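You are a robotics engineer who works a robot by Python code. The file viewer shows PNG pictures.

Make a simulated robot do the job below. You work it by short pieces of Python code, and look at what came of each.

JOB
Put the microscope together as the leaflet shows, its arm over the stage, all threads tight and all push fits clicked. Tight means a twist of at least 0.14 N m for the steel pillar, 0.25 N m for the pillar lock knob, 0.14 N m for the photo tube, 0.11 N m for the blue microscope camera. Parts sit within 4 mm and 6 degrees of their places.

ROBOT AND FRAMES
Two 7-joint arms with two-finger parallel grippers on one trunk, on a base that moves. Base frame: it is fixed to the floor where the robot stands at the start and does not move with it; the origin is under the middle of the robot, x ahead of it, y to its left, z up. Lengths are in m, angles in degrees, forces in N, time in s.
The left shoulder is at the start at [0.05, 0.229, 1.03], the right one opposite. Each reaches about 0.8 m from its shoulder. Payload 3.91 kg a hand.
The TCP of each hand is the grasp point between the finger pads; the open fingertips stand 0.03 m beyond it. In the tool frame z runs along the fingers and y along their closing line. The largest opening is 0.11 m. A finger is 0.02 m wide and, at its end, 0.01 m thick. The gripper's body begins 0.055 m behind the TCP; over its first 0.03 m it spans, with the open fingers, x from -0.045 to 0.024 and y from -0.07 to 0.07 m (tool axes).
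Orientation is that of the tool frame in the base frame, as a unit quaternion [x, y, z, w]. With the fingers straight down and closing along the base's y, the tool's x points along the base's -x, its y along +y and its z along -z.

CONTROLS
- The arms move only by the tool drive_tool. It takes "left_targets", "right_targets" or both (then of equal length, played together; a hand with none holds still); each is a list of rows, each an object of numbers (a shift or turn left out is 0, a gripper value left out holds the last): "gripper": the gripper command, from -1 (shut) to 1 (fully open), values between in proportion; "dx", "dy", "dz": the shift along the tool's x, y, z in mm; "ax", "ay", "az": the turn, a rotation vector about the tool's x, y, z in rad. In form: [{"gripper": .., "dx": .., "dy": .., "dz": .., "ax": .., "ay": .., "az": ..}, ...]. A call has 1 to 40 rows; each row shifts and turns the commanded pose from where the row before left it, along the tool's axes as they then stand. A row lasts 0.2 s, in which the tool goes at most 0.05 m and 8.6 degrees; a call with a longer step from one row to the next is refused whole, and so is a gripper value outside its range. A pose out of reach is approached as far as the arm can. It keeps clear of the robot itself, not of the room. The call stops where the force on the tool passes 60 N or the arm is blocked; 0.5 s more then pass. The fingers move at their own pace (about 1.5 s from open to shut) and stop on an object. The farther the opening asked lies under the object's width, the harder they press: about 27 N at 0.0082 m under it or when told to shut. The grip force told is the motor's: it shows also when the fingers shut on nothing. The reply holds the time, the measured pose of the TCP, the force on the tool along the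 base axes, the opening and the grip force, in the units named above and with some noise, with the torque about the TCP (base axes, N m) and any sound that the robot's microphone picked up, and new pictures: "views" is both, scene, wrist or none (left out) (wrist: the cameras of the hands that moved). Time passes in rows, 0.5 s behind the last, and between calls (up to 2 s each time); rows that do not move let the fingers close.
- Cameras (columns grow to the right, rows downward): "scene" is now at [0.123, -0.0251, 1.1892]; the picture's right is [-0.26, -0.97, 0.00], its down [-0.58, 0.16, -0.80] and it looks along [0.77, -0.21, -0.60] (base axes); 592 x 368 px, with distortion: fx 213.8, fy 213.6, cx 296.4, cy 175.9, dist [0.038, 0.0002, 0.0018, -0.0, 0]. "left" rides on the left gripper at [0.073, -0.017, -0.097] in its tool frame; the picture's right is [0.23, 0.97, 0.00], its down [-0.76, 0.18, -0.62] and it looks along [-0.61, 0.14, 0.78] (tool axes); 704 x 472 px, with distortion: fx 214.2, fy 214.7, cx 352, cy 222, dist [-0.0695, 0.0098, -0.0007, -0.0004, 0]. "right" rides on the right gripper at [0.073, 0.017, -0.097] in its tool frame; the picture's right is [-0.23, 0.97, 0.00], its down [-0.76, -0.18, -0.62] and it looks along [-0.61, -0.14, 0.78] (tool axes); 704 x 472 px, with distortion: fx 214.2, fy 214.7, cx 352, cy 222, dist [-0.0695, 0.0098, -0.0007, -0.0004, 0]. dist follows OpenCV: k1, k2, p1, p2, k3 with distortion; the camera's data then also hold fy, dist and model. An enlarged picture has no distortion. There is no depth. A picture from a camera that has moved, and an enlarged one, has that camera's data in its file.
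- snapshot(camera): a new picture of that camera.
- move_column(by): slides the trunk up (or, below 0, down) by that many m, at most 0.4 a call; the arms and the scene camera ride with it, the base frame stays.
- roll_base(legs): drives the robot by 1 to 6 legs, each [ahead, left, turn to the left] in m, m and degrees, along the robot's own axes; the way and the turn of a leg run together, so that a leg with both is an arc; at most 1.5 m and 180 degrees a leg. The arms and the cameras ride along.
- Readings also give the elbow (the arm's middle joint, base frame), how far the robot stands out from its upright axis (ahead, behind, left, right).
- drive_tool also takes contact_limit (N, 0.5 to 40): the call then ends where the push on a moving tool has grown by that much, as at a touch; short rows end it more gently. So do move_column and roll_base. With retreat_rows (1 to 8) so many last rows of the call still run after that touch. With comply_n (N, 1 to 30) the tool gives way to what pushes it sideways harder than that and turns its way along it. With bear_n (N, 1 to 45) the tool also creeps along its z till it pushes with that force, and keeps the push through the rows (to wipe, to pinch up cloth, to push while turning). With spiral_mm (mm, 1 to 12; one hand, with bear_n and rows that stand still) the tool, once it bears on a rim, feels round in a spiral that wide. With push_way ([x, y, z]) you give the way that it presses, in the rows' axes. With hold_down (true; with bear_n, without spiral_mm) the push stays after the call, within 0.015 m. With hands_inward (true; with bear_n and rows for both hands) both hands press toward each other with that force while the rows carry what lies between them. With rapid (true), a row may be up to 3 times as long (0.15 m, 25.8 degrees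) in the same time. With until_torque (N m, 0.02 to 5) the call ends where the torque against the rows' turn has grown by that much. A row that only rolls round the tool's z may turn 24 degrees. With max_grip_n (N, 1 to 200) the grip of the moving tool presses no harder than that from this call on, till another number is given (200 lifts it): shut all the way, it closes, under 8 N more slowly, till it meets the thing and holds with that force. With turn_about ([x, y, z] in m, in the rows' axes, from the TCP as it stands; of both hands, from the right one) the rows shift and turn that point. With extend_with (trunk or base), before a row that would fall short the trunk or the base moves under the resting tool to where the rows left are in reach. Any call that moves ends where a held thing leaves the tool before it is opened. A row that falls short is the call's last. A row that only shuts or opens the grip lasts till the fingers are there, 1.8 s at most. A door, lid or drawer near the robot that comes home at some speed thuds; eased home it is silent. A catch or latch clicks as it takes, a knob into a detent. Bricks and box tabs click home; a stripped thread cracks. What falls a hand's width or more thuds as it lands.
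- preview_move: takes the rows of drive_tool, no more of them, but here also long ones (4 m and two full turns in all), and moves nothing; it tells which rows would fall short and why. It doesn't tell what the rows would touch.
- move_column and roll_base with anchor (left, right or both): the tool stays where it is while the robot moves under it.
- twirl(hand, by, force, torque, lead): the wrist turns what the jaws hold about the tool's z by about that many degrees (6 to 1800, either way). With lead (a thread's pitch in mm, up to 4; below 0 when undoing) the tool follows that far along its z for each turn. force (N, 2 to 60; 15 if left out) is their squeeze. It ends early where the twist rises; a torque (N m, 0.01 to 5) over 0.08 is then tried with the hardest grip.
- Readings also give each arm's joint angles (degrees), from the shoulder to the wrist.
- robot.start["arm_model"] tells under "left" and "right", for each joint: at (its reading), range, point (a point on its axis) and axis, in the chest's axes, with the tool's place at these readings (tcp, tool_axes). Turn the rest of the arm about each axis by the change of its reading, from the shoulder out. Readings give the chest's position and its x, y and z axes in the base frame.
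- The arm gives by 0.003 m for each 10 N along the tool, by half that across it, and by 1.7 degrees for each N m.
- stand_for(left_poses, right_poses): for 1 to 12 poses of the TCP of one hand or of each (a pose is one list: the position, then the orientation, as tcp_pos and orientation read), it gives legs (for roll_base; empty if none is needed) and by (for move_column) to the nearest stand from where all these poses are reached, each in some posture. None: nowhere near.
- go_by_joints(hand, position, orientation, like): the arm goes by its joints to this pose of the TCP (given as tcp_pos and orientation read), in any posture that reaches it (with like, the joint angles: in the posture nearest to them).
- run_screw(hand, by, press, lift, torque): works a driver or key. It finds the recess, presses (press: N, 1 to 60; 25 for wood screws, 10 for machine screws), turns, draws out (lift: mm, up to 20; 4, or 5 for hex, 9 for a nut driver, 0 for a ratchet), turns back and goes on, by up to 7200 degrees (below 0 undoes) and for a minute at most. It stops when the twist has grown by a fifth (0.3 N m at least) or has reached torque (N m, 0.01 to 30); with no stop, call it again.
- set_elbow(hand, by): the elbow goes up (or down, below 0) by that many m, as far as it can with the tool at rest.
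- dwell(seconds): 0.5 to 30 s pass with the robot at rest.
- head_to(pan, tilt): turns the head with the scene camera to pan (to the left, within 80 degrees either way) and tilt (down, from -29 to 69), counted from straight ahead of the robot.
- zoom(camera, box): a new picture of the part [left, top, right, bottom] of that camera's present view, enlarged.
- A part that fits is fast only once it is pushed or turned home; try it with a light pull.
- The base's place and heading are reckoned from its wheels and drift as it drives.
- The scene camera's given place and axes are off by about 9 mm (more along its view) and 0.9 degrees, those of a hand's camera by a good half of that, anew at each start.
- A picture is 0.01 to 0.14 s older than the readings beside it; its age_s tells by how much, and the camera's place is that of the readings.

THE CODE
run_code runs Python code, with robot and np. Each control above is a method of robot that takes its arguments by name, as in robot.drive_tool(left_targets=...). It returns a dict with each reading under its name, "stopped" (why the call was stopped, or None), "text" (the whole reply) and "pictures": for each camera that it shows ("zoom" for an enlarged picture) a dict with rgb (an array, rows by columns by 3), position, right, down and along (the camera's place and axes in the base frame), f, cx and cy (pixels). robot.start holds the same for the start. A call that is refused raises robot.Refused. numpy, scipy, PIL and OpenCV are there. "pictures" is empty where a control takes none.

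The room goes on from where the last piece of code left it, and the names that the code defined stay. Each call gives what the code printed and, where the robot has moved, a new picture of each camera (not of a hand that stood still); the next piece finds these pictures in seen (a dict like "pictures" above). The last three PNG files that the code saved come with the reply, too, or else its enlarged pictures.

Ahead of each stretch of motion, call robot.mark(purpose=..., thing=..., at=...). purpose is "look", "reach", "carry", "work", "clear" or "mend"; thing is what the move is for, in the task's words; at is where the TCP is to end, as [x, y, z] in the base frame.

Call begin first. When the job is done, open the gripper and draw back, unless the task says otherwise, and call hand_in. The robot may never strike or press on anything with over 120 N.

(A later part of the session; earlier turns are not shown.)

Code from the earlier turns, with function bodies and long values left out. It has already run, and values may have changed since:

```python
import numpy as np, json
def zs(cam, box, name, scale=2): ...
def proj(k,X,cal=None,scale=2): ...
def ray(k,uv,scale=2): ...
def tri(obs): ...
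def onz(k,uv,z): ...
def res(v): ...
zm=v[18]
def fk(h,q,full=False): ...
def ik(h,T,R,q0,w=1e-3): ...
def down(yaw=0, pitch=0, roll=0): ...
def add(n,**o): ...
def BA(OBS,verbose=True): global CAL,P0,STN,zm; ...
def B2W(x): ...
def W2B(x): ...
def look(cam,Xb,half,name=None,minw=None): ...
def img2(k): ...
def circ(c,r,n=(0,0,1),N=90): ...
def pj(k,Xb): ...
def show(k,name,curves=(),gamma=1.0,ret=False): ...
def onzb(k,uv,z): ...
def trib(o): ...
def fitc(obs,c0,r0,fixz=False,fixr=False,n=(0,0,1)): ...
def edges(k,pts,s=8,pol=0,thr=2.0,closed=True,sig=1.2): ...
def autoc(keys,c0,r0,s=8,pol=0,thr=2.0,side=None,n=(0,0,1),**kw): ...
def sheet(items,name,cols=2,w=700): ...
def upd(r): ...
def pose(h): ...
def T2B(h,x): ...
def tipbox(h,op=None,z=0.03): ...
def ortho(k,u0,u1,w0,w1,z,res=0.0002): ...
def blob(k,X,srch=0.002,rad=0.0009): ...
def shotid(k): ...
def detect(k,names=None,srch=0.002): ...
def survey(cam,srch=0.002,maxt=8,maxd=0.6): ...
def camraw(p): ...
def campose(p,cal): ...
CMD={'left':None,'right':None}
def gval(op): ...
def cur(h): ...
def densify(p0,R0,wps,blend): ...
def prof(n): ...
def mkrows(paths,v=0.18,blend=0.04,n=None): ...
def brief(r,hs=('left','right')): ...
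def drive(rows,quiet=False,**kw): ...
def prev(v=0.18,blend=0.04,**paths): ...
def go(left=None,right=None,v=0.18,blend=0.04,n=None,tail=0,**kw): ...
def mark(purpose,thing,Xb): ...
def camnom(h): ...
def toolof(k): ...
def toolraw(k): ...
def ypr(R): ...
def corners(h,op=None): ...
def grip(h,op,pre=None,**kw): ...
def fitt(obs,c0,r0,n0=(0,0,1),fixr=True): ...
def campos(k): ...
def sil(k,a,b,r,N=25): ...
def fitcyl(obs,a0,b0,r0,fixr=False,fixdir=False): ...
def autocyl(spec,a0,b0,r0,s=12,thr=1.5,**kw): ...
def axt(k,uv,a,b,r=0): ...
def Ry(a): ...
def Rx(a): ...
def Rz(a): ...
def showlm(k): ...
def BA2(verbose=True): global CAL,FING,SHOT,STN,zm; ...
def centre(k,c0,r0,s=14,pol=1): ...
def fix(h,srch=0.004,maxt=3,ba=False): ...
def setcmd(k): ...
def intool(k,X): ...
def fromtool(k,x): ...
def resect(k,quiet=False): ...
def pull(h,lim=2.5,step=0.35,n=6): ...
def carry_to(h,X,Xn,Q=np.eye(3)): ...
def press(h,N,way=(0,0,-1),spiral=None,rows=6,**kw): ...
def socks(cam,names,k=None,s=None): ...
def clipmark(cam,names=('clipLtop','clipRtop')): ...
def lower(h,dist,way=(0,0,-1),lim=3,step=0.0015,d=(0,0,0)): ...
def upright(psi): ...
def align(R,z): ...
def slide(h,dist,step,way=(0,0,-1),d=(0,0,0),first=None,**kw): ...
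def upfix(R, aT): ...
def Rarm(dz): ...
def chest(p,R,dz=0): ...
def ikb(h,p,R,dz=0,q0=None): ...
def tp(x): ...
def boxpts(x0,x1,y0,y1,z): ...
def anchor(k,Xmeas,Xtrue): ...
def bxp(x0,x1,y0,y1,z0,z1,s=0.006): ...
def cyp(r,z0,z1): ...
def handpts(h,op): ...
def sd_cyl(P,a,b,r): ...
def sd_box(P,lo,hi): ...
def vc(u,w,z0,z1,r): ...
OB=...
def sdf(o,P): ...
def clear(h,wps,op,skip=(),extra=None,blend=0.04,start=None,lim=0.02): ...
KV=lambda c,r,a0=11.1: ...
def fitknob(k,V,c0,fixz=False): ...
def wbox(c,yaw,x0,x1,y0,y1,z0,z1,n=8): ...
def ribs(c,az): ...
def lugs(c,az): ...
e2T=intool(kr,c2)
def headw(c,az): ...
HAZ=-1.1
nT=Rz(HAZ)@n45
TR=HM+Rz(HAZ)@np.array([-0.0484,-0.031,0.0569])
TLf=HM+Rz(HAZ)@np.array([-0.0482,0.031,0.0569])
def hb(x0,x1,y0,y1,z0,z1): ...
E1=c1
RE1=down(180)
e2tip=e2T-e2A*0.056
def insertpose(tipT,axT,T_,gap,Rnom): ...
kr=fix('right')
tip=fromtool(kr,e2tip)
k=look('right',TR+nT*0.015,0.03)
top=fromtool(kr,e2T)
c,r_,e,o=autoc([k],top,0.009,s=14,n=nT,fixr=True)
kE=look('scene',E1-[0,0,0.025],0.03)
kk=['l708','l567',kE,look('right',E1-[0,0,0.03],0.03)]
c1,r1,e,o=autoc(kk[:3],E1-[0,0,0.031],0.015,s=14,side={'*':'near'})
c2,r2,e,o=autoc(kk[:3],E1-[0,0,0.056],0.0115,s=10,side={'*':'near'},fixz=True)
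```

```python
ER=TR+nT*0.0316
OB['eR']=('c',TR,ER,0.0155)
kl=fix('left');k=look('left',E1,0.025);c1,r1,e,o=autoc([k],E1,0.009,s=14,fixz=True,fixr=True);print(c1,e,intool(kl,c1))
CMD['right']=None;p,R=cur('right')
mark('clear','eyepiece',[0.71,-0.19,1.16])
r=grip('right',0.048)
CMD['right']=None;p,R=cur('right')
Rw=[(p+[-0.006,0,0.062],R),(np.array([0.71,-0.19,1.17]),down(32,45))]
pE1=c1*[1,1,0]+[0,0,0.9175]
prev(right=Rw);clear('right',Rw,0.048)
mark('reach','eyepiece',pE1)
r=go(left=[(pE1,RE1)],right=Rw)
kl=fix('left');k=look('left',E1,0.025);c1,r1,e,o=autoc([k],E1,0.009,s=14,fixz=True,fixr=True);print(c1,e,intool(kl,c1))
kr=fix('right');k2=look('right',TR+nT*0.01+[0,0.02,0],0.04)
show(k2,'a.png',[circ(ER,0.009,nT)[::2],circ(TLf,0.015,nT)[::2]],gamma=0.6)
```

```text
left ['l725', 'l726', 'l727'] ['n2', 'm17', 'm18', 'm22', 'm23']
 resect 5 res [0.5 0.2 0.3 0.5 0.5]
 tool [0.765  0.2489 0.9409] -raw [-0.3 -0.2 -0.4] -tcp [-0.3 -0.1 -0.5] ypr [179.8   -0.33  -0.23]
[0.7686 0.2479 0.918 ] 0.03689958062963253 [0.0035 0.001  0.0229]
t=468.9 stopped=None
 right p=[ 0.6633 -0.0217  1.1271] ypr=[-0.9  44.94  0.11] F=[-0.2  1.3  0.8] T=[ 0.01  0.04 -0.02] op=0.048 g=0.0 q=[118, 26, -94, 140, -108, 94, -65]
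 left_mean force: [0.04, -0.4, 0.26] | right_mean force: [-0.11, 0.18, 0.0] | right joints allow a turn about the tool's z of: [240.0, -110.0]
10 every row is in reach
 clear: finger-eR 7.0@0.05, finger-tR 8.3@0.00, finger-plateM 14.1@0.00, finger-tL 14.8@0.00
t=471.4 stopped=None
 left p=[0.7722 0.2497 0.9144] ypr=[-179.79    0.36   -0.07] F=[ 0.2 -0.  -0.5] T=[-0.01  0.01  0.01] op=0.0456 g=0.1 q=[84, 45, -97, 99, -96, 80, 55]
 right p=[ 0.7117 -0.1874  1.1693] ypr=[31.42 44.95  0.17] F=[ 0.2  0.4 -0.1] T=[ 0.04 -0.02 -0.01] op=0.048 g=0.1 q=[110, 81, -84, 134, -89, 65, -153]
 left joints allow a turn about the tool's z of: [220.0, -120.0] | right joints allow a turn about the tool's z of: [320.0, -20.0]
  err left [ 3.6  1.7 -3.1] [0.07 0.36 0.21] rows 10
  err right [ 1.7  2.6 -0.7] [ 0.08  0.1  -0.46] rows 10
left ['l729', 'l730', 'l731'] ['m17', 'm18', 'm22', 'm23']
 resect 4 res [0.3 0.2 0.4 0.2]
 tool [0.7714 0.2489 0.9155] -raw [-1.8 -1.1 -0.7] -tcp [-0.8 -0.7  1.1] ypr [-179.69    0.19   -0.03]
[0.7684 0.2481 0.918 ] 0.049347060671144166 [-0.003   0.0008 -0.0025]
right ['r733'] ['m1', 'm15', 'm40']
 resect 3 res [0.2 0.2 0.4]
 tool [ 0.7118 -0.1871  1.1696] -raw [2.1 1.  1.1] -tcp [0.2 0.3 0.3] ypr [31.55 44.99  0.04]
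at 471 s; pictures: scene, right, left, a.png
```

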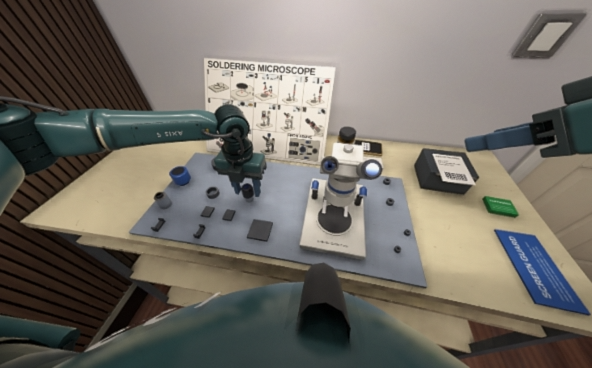

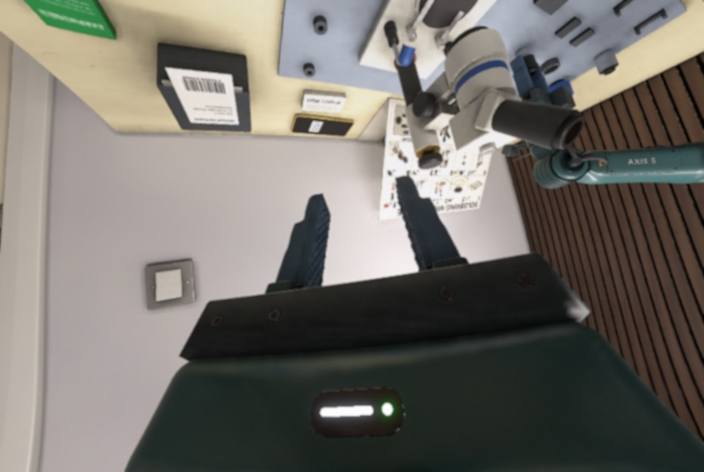

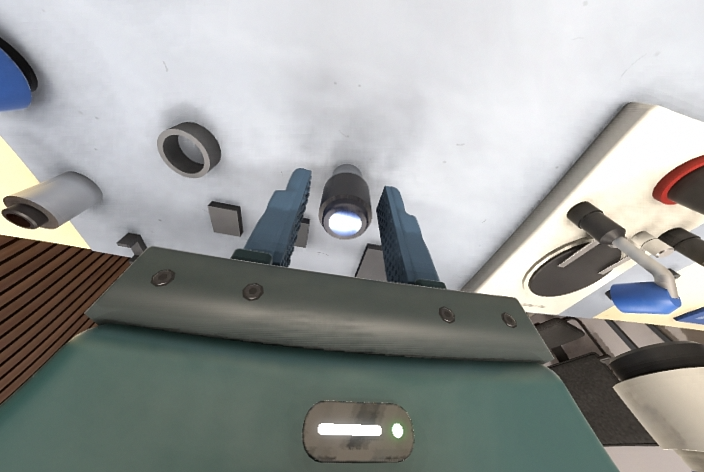

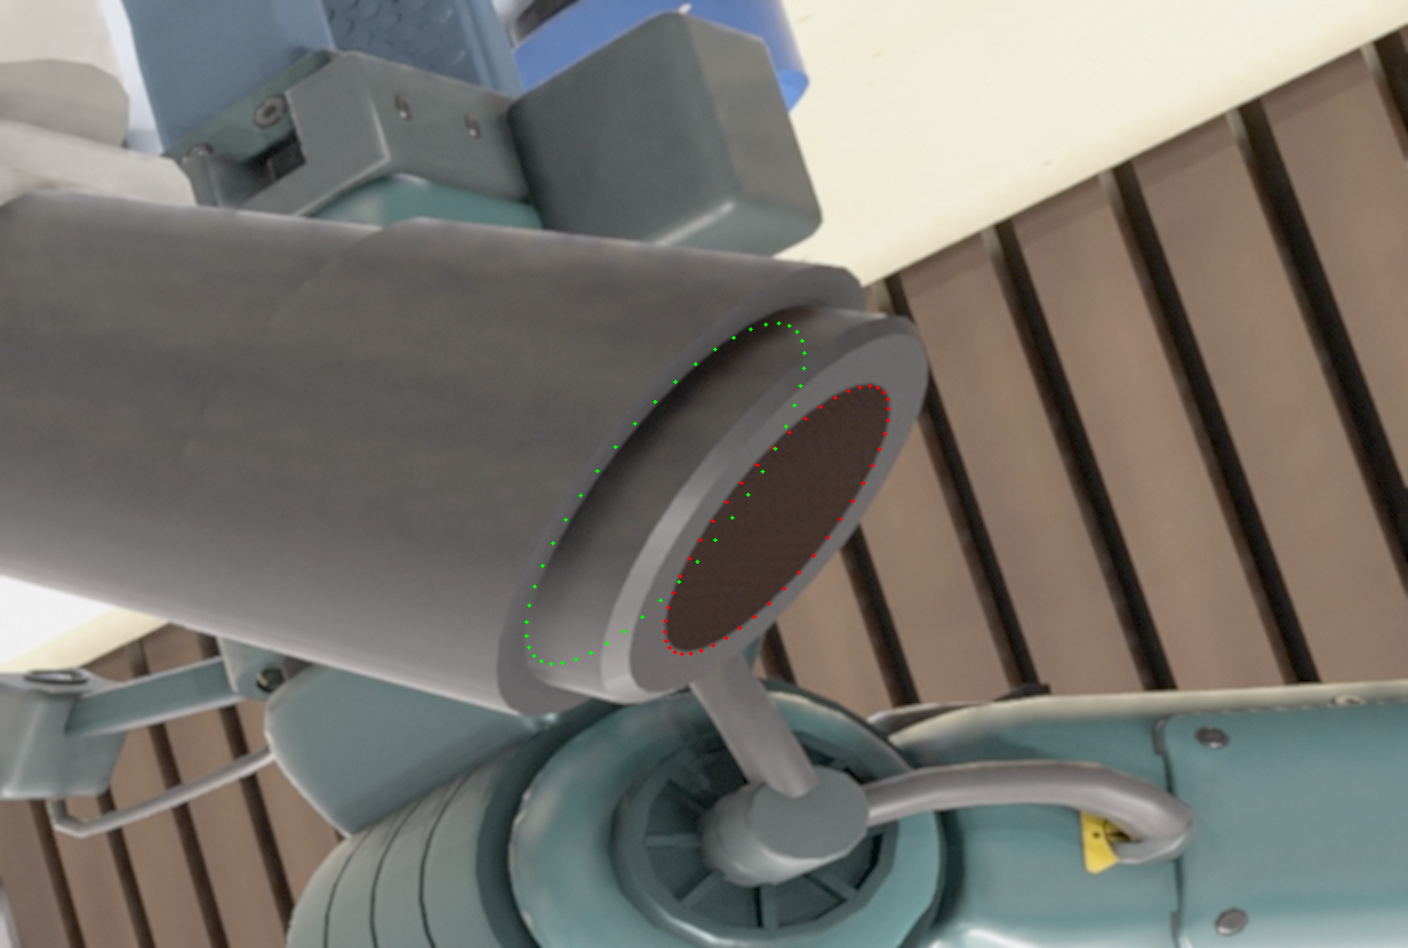

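```python
r=grip('left',0.0,pre=(c1*[1,1,0]+[0.0005,0,0.9172],RE1),max_grip_n=200)
kl=fix('left');k=look('left',E1,0.025);c1,r1,e,o=autoc([k],E1,0.009,s=14,fixz=True,fixr=True);print(c1,e,intool(kl,c1))
e1T=intool(kl,c1);e1A=toolof(kl)[1].T@np.array([0,0,1.]);e1tip=e1T-0.056*e1A
RIL=down(180+HAZ,-45);print(RIL[:,2],RIL[:,0])
pI,RI3=insertpose(e1tip,e1A,TLf,0.007,RIL)
p,R=cur('left')
Lw=[(p+[-0.005,0,0.08],down(180,-4)),(np.array([0.66,0.15,1.15]),down(179,-38)),(pI+nT*0.010+[0,0.012,0],RI3),(pI,RI3)]
EP=np.vstack([cyp(0.0155,0,0.032),cyp(0.0115,0.032,0.056)])
prev(left=Lw);clear('left',Lw,0.031,skip=('e1',),extra=EP);clear('left',[(pI-nT*0.031,RI3)],0.048,skip=('e1',),start=(pI,RI3))
```

```text
t=472.9 stopped=None
 left p=[0.7688 0.2476 0.917 ] ypr=[179.87   0.1    0.13] F=[ 0.8 -0.4 -0.3] T=[ 0.01 -0.03  0.03] op=0.0299 g=26.5 q=[84, 45, -97, 100, -96, 80, 55]
 left joints allow a turn about the tool's z of: [220.0, -120.0]
left ['l735', 'l736', 'l737'] ['m17', 'm18', 'm22', 'm23']
 resect 4 res [0.2 0.4 0.5 0.5]
 tool [0.7684 0.2473 0.9172] -raw [-0.6 -0.6  0.1] -tcp [-0.4 -0.3  0.2] ypr [179.93   0.19   0.18]
[0.7686 0.2473 0.918 ] 0.03802707669153334 [ 0.0002  0.0001 -0.0008]
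[ 0.707  -0.0136 -0.7071] [ 0.707  -0.0136  0.7071]
14 every row is in reach
 clear: held-mat -1.0@0.00, held-tL 6.2@1.00, held-plateM 16.3@1.00
 clear: finger-eR 6.6@0.71, finger-tL 9.6@1.00, finger-tR 13.4@1.00, finger-plateM 13.9@1.00
at 473 s; pictures: scene, left, 1367_zoom.png, 1368_zoom.png, 1370_zoom.png
```

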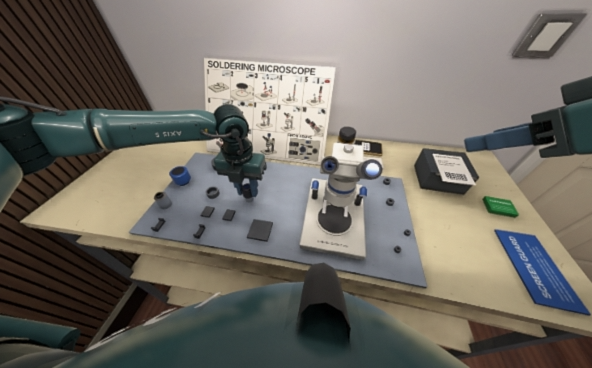

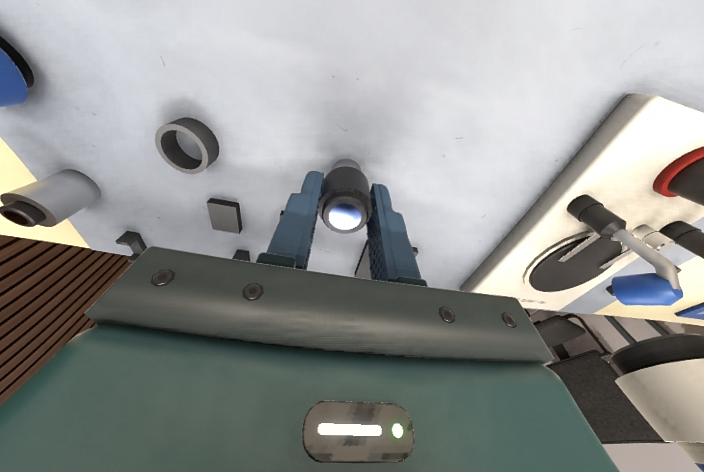

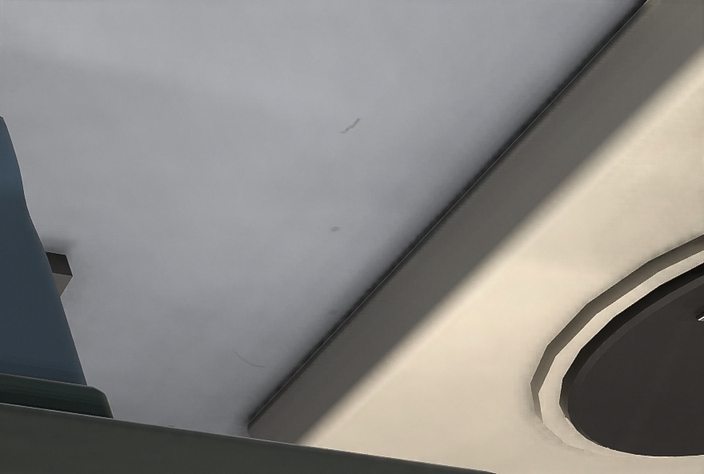

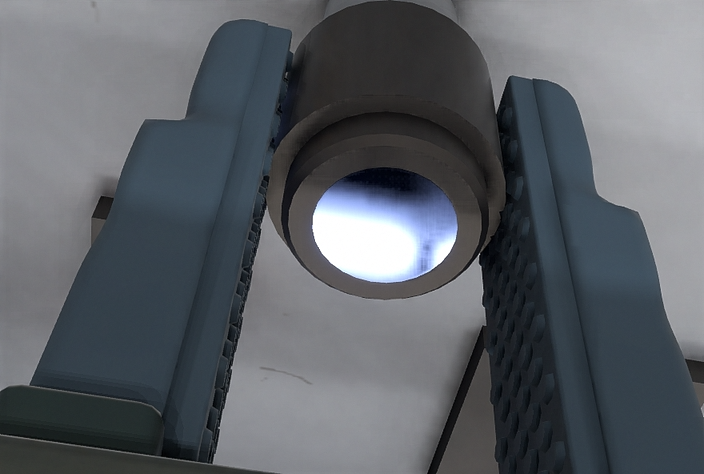

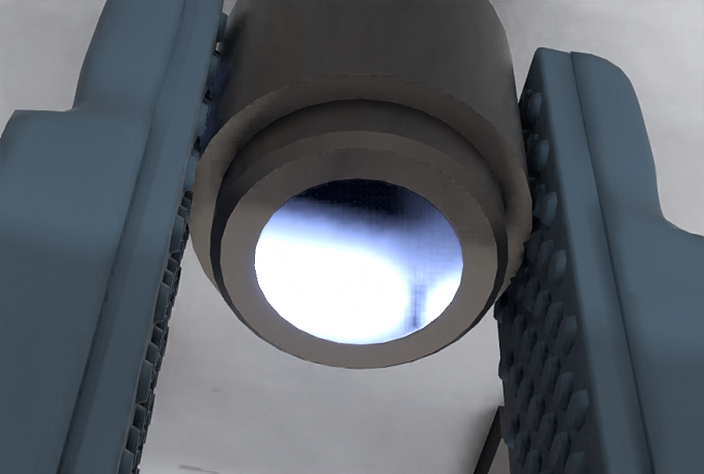

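```python
print([(np.round(w[0],4)) for w in Lw])
print(OB.keys())
print(e1T,e1A,e1tip,pI,RI3)
print(cur('left'))
prev(left=Lw)
```

```text
[array([0.7634, 0.2473, 0.9972]), array([0.66, 0.15, 1.15]), array([0.6347, 0.0544, 1.1553]), array([0.6418, 0.0423, 1.1483])]
dict_keys(['base', 'sleeve', 'tube', 'stud', 'block', 'neck', 'sideknobs', 'aring', 'lampL', 'lampR', 'e1', 'cup1', 'cup2', 'pt', 'bcam', 'zoomM', 'holder', 'headM', 'stubM', 'plateM', 'tR', 'tL', 'eR'])
[ 0.0002  0.0001 -0.0008] [-0.0034  0.0032 -1.    ] [ 0.0004 -0.0001  0.0552] [0.6418 0.0423 1.1483] [[ 0.7094 -0.0214  0.7045]
 [-0.0136 -0.9998 -0.0167]
 [ 0.7047  0.0022 -0.7095]]
(array([0.7684, 0.2473, 0.9172]), array([[ 1.    , -0.0012, -0.0034],
       [-0.0012, -1.    , -0.0032],
       [-0.0034,  0.0032, -1.    ]]))
14 every row is in reach
at 473 s; pictures: scene
```

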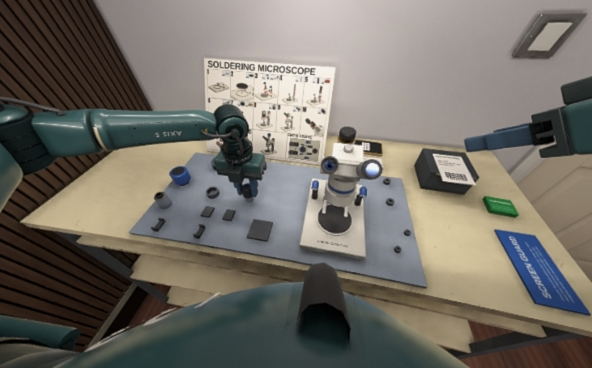

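```python
mark('carry','eyepiece',pI-nT*0.031)
r=go(left=Lw)
OB.pop('e1',None)
k=fix('left')
tip=fromtool(k,e1tip);ax=toolof(k)[1]@e1A
d=tip-TLf;print('tip-T',d*1000,'along',d@nT*1000,'lat',(d-nT*(d@nT))*1000,'ax err',np.degrees(np.cross(ax,nT)))
ka=look('left',TLf,0.05);kb=look('right',TLf,0.05);kc=look('scene',TLf,0.06)
ims=[show(q,None,[circ(TLf,0.0155,nT),circ(tip,0.0115,ax),circ(ER,0.013,nT)],gamma=0.7,ret=True) for q in(ka,kb,kc)]
sheet(ims,'a.png',w=800)
```

```text
t=476.2 stopped=None
 left p=[0.6412 0.0421 1.1461] ypr=[178.81 -44.83  -0.21] F=[ 0.8 -0.6 -1.3] T=[ 0.01 -0.02  0.  ] op=0.0298 g=26.7 q=[118, 11, -88, 131, -104, 99, 117]
 left joints allow a turn about the tool's z of: [290.0, -60.0]
  err left [-0.6 -0.2 -2.2] [ 0.28 -0.03  0.19] rows 14
left ['l739', 'l740', 'l741'] ['m24', 'm30', 'n1', 'n2', 'n0', 'm40', 'm41', 'm28']
 resect 8 res [0.2 0.1 0.2 0.3 0.1 0.4 0.3 0.2]
 tool [0.642  0.0417 1.1477] -raw [-0.2 -0.7  0.5] -tcp [ 0.8 -0.4  1.6] ypr [178.72 -45.06  -0.2 ]
tip-T [-4.5723 -0.2613  4.5726] along 6.462296220327179 lat [-0.0036 -0.349   0.0031] ax err [-0.1689  0.2546 -0.1737]
at 476 s; pictures: scene, left, a.png
```

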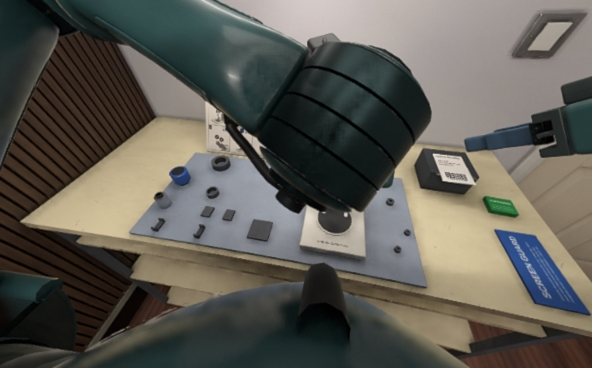

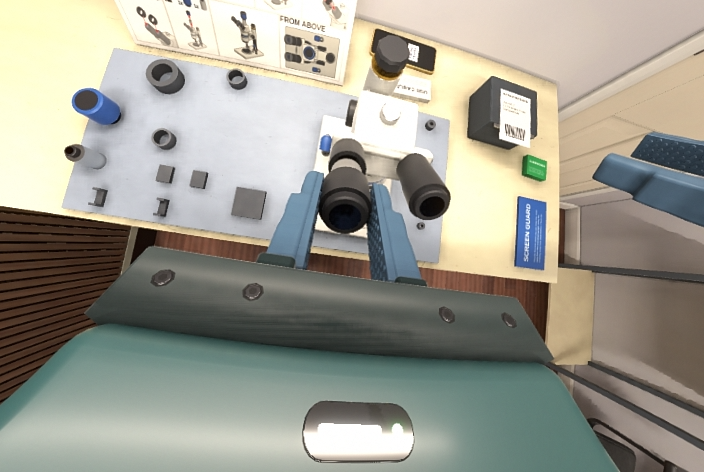

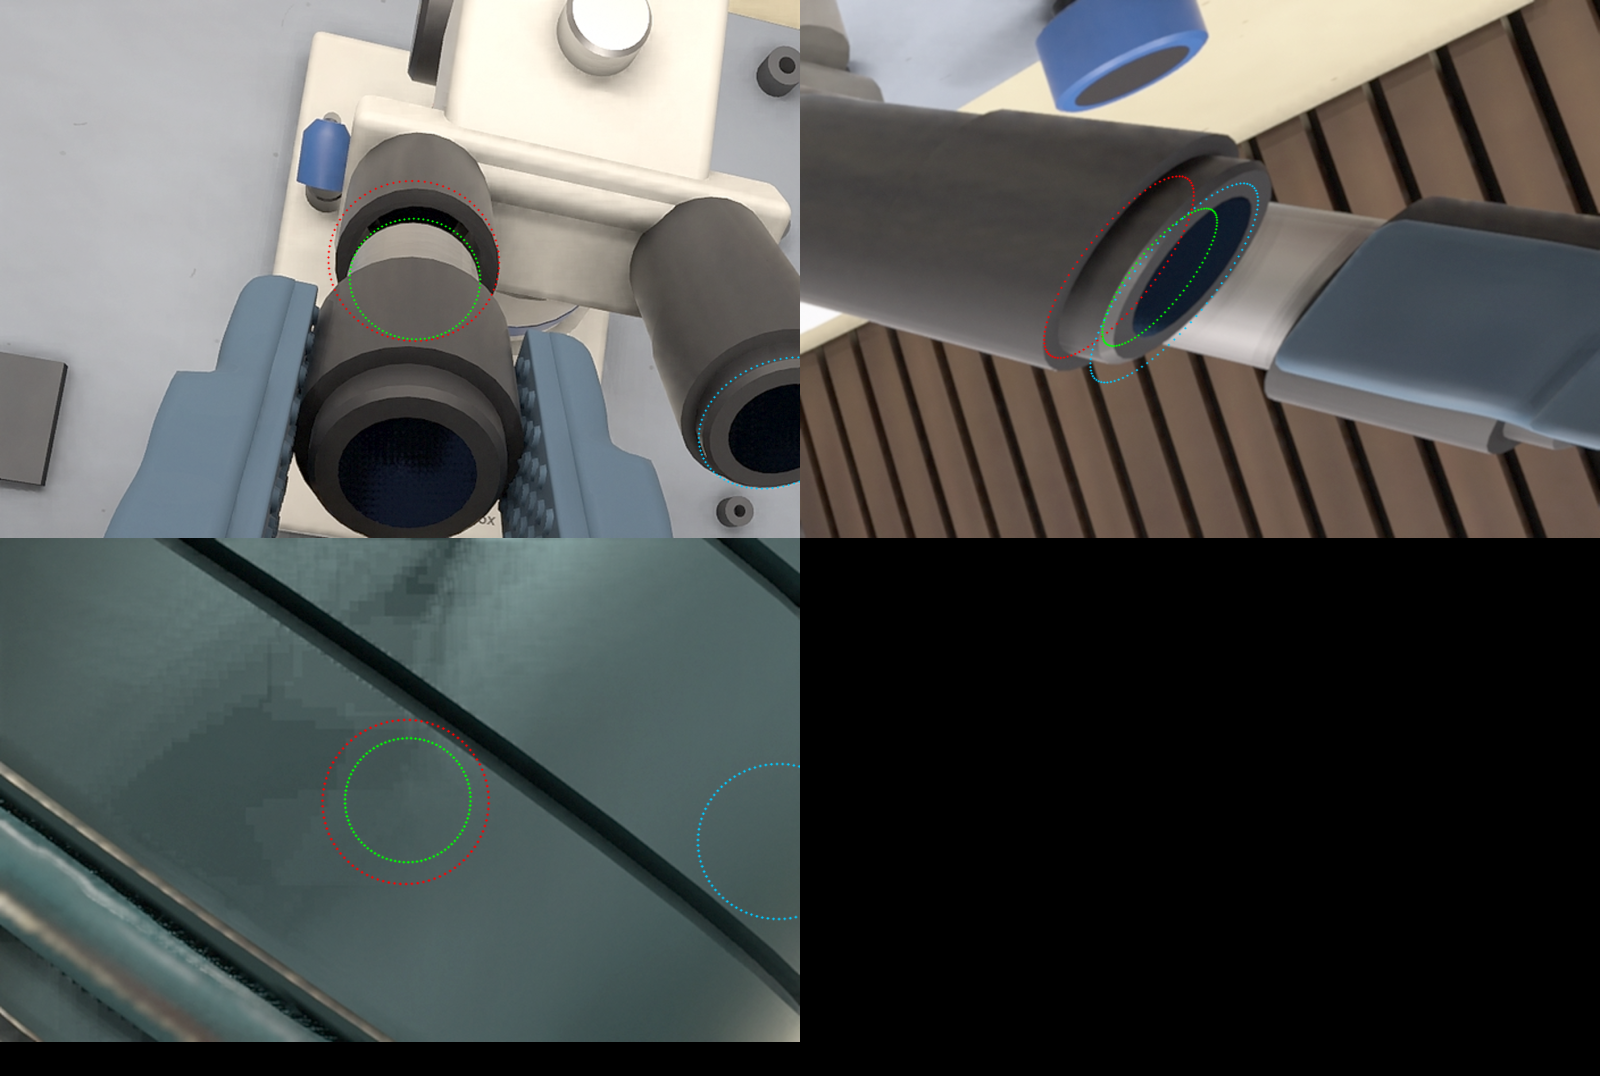

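```python
mark('work','eyepiece',pI-nT*0.031)
r=slide('left',0.032,0.002,way=-nT,d=(0,0.0001,0),comply_n=1,contact_limit=4)
print(r['text'][:600])
ka=look('left',TLf,0.05);kb=look('right',TLf,0.05)
sheet([show(q,None,gamma=0.7,ret=True) for q in(ka,kb)],'a.png',w=800)
```

```text
t=480.2 stopped=stopped in row 16 (left hand): the force on the tool changed by as much as was asked; the commanded pose now lies on the row's line, as far along as the tool got
 left p=[0.6618 0.0434 1.1257] ypr=[178.88 -44.84  -0.06] F=[-0.8  0.5  0.1] T=[ 0.    0.   -0.01] op=0.0298 g=26.9 q=[115, 12, -92, 130, -110, 97, 116]
 left joints allow a turn about the tool's z of: [290.0, -60.0] | stopped in row 16 (left hand): the force on the tool changed by as much as was asked; the commanded pose now lies on the row's line, as far along as the tool got
  moved mm [ 20.6   1.4 -20.4]
time_s: 480.2
left_tcp_pos: [0.6512, -0.1258, 1.1257]
left_orientation: [0.916, -0.127, 0.378, 0.052]
left_contact_force: [-0.6, 0.7, 0.1]
left_wrist_torque: [0.0, 0.0, -0.01]
left_opening: 0.0298
left_grasp_force: 26.9
left_joint angles: [114.9, 12.1, -91.9, 130.0, -109.5, 96.8, 115.5]
left_elbow: [0.6939, 0.1471, 1.321]
right_tcp_pos: [0.6411, -0.3613, 1.1689]
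right_orientation: [-0.135, 0.914, 0.056, 0.38]
right_contact_force: [0.9, -0.5, 0.3]
right_wrist_torque: [0.05, 0.01, -0.03]
right_opening: 0.048
right_grasp_force: 0.0
right_joint angles: [109.7, 80.9, -84.1, 134.6, -89.2, 64.9, -152
at 480 s; pictures: scene, left, a.png
```

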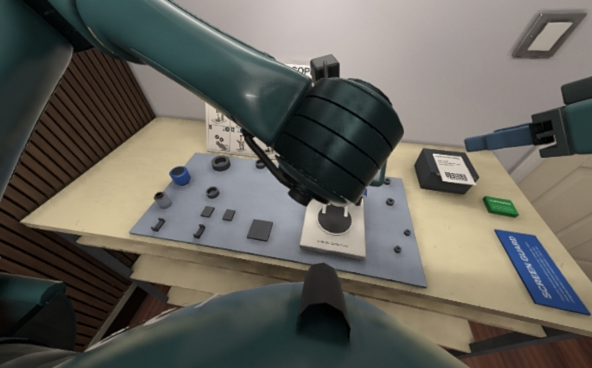

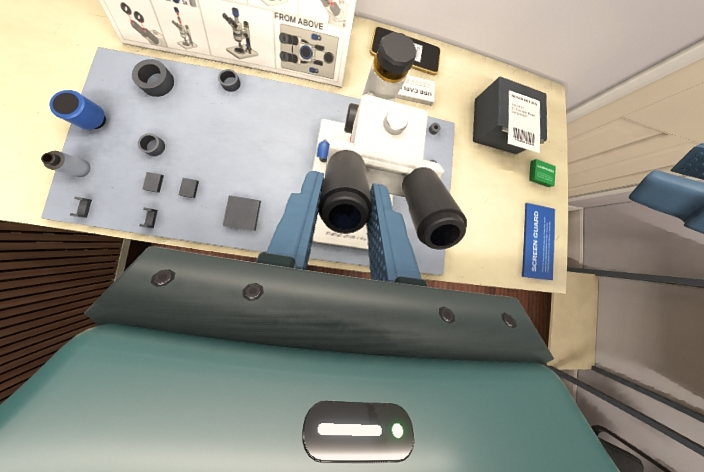

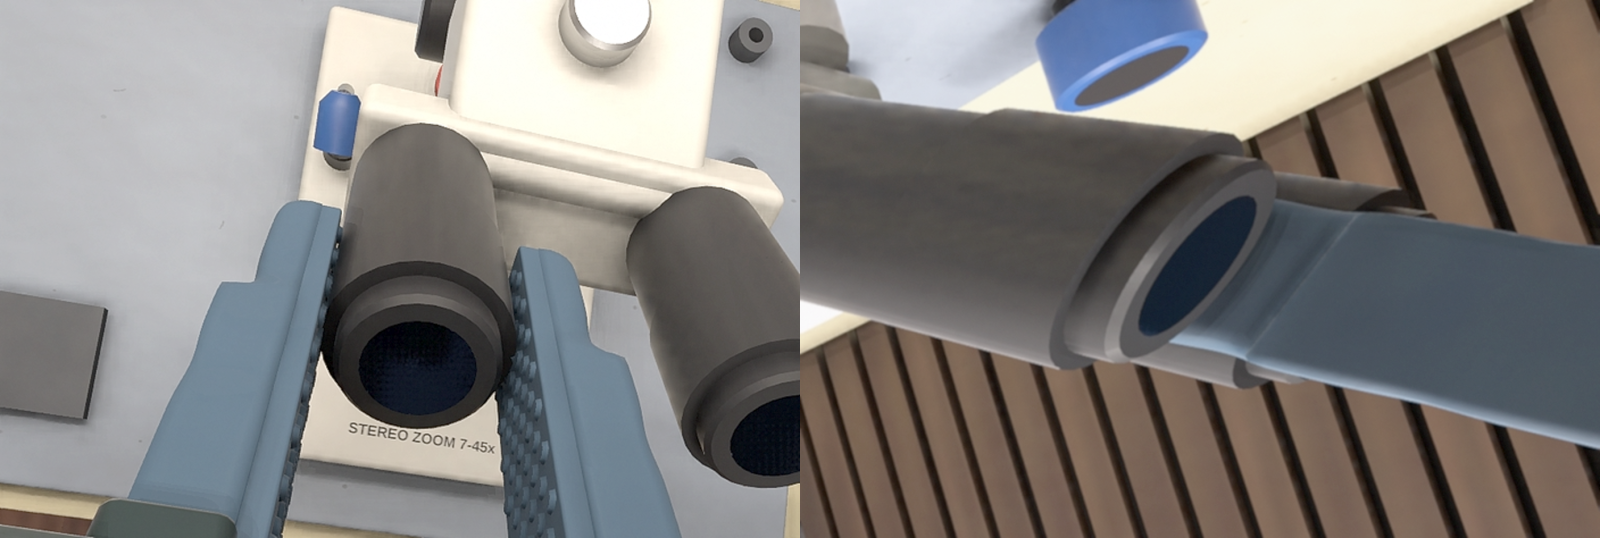

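```python
p0=pose('left')[0]
r=press('left',12,way=-nT,rows=9)
print((pose('left')[0]-p0)*1000,[ (k,v) for k,v in r.items() if 'sound' in k or 'heard' in k])
print(r['text'][-700:])
k=fix('left')
print('top',fromtool(k,e1T),'(top-T).n',(fromtool(k,e1T)-TLf)@nT)
ka=look('left',TLf+nT*0.02,0.05);kb=look('right',TLf+nT*0.02,0.05)
sheet([show(q,None,gamma=0.7,ret=True) for q in(ka,kb)],'a.png',w=800)
```

```text
t=482.2 stopped=None
 left p=[0.6621 0.0431 1.1255] ypr=[178.73 -45.15  -0.03] F=[-8.   1.9  8.2] T=[-0.01  0.06 -0.01] op=0.0298 g=27.4 q=[115, 12, -92, 130, -110, 97, 115]
 left_mean force: [-6.59, 3.75, 7.02] | right_mean force: [0.15, -0.01, -0.05] | left joints allow a turn about the tool's z of: [290.0, -60.0]
[ 0.2949 -0.3362 -0.2   ] []
[0.6402, -0.3618, 1.1689]
right_orientation: [-0.136, 0.914, 0.056, 0.379]
right_contact_force: [0.8, 0.4, 0.4]
right_mean force: [0.15, -0.01, -0.05]
right_wrist_torque: [-0.06, -0.01, 0.02]
right_opening: 0.048
right_grasp_force: 0.0
right_joint angles: [109.7, 80.9, -84.1, 134.6, -89.2, 64.9, -152.5]
right_elbow: [0.2868, -0.5845, 1.2136]
left joints allow a turn about the tool's z of: [290.0, -60.0]
trunk travel left (down, up): [-0.411, 0.092]
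robot x, y, heading: [0.3104, -0.0374, -14.2]
stands out: [0.442, 0.295, 0.336, 0.594]
chest position: [0.3064, -0.0376, 1.1902]
chest axes: [[0.9696, -0.2447, 0.0017], [0.2447, 0.9696, -0.0003], [-0.0015, 0.0007, 1.0]]
head pan, tilt: [9.9, 45.9]
left ['l747', 'l748', 'l749'] ['m24', 'm30', 'n1', 'n2', 'n0', 'm41']
 resect 6 res [0.3 0.1 0.3 0.1 0.3 0.2]
 tool [0.6638 0.0404 1.1258] -raw [ 0.3 -0.5  0. ] -tcp [ 1.6 -2.7  0.3] ypr [178.53 -45.12  -0.2 ]
top [0.6633 0.0403 1.1265] (top-T).n 0.03159171436301505
at 482 s; pictures: scene, a.png
```

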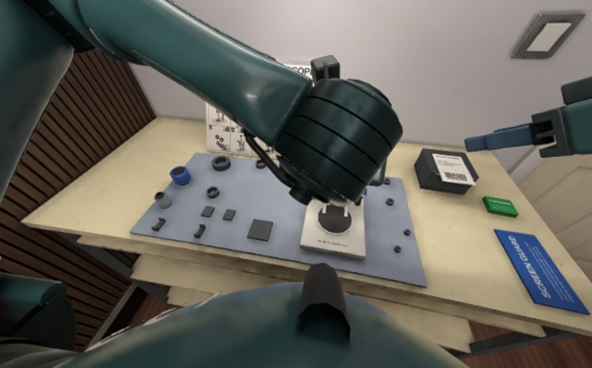

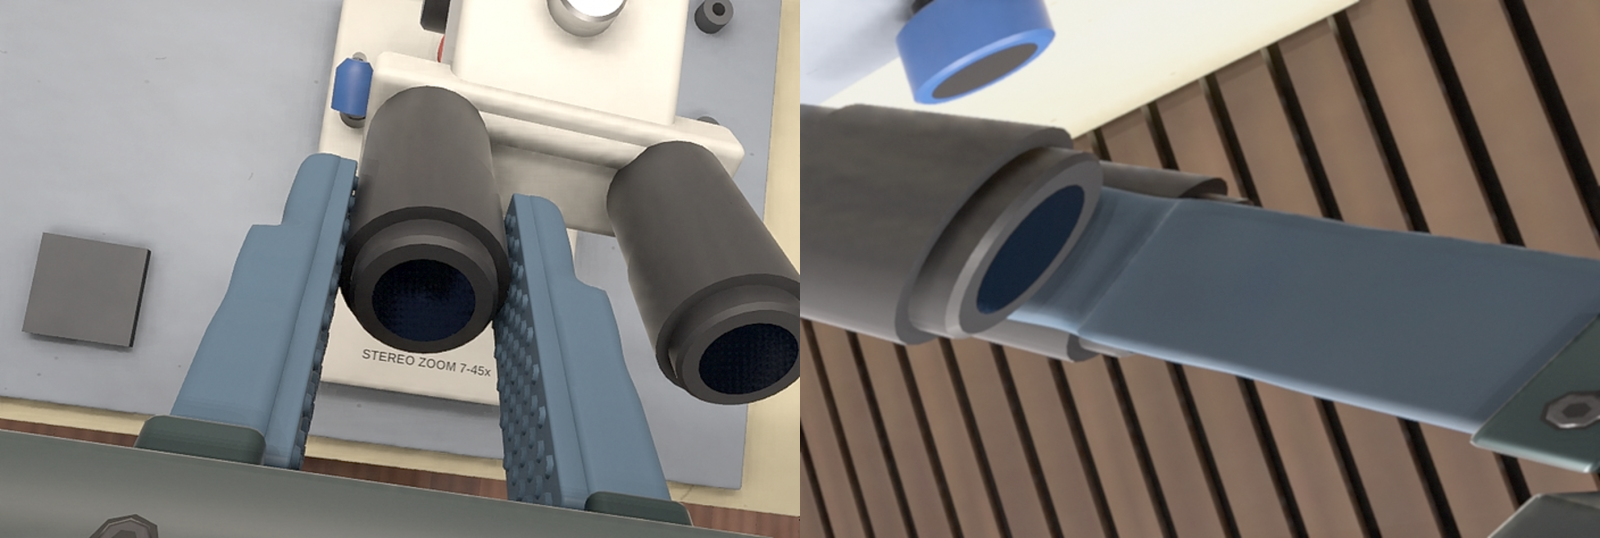

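```python
EL=fromtool(k,e1T);print(EL,ER)
C1=np.array([0.768,0.357,0.879]);C2=np.array([0.913,0.258,0.879])
kc1=look('left',C1,0.035);kc2=look('left',C2,0.035);kpt=look('left',[0.713,0.468,0.89],0.05);kbc=look('left',[0.798,0.466,0.89],0.05)
print(kc1,kc2,kpt,kbc)
sheet([show(q,None,gamma=0.7,ret=True) for q in(kc1,kc2,kpt,kbc)],'a.png',w=700)
sheet([show(q,None,gamma=0.7,ret=True) for q in('l540','l569','l633','l541','l568','r401')],'b.png',w=600,cols=3)
kl=look('left',[0.99,0.25,0.91],0.12);show(kl,'c.png')
```

```text
[0.6633 0.0403 1.1265] [ 0.6622 -0.0202  1.1267]
l752 l753 l754 l755
at 482 s; pictures: a.png, b.png, c.png
```

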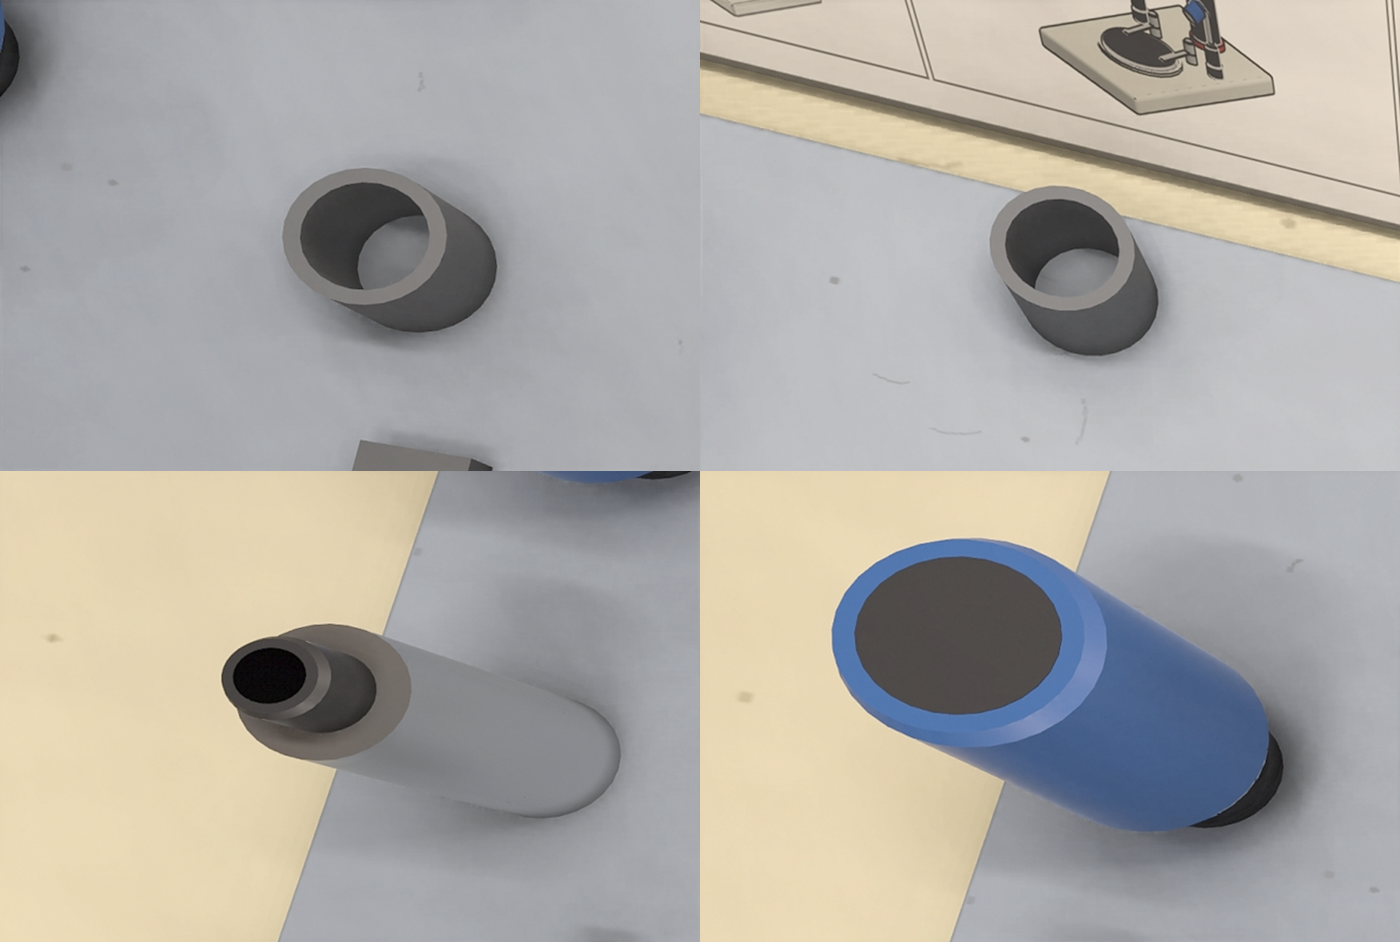

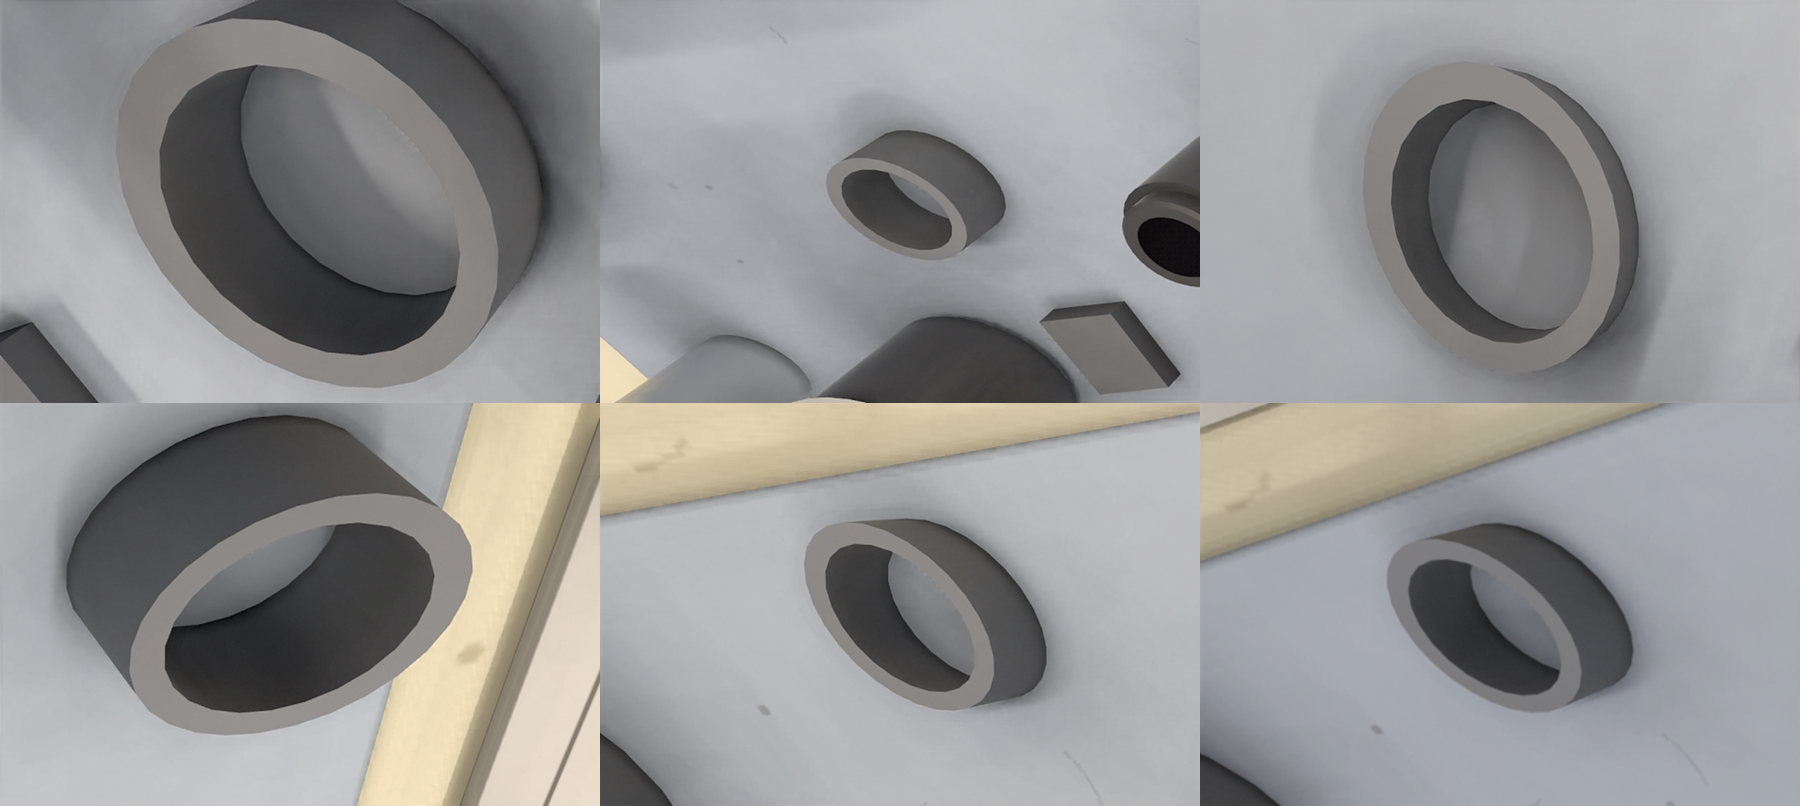

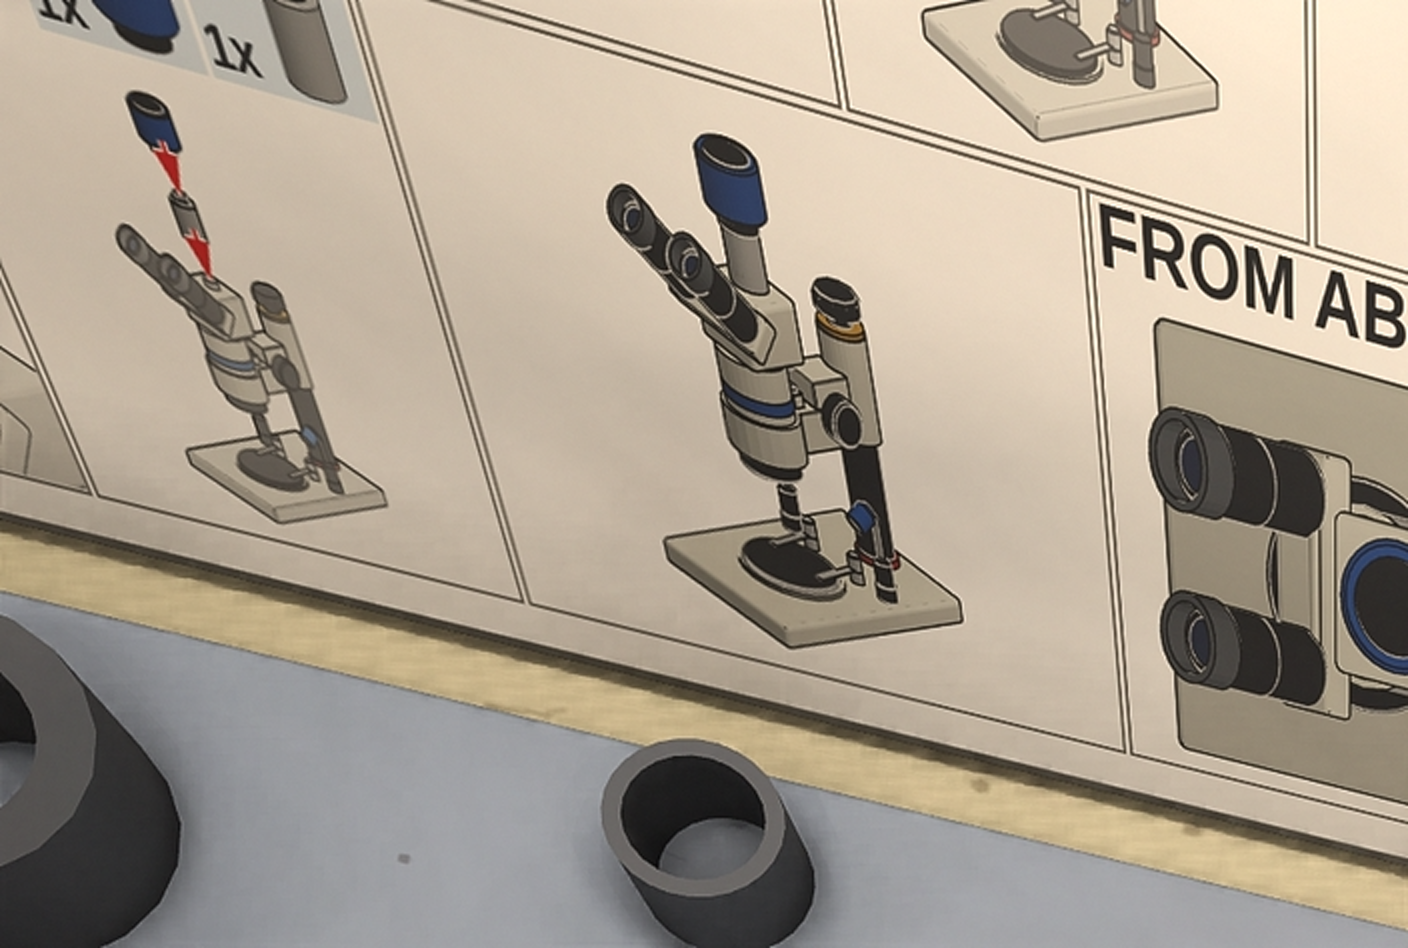

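```python
res={}
for nm,C,keys in (('c1',C1,['l540','l633','l752']),('c2',C2,['l541','l568','l753'])):
    ci,ri,e,o1=autoc(keys,C,0.013,s=25,side={'*':'far'})
    co,ro,e2,o2=autoc(keys,ci,0.0165,s=20,side={'*':'far'})
    print(nm,'in',ci,ri,e,'out',co,ro,e2);res[nm]=(ci,ri,co,ro)
ims=[]
for nm,keys in (('c1',['l540','l633','l752']),('c2',['l541','l568','l753'])):
    ci,ri,co,ro=res[nm]
    for q in keys: ims.append(show(q,None,[circ(ci,ri),circ(co,ro),circ([co[0],co[1],zm],ro)],gamma=0.7,ret=True))
sheet(ims,'a.png',cols=3,w=620)
```

```text
c1 in [0.7691 0.3578 0.8783] 0.013163467411144577 0.11687049759428947 out [0.7691 0.3578 0.8783] 0.016732838421854627 0.11901881084907341
c2 in [0.9127 0.2587 0.8779] 0.013356109203541971 0.1405480840133975 out [0.9127 0.2587 0.8778] 0.017071020569862833 0.1698377396727689
at 482 s; pictures: a.png
```

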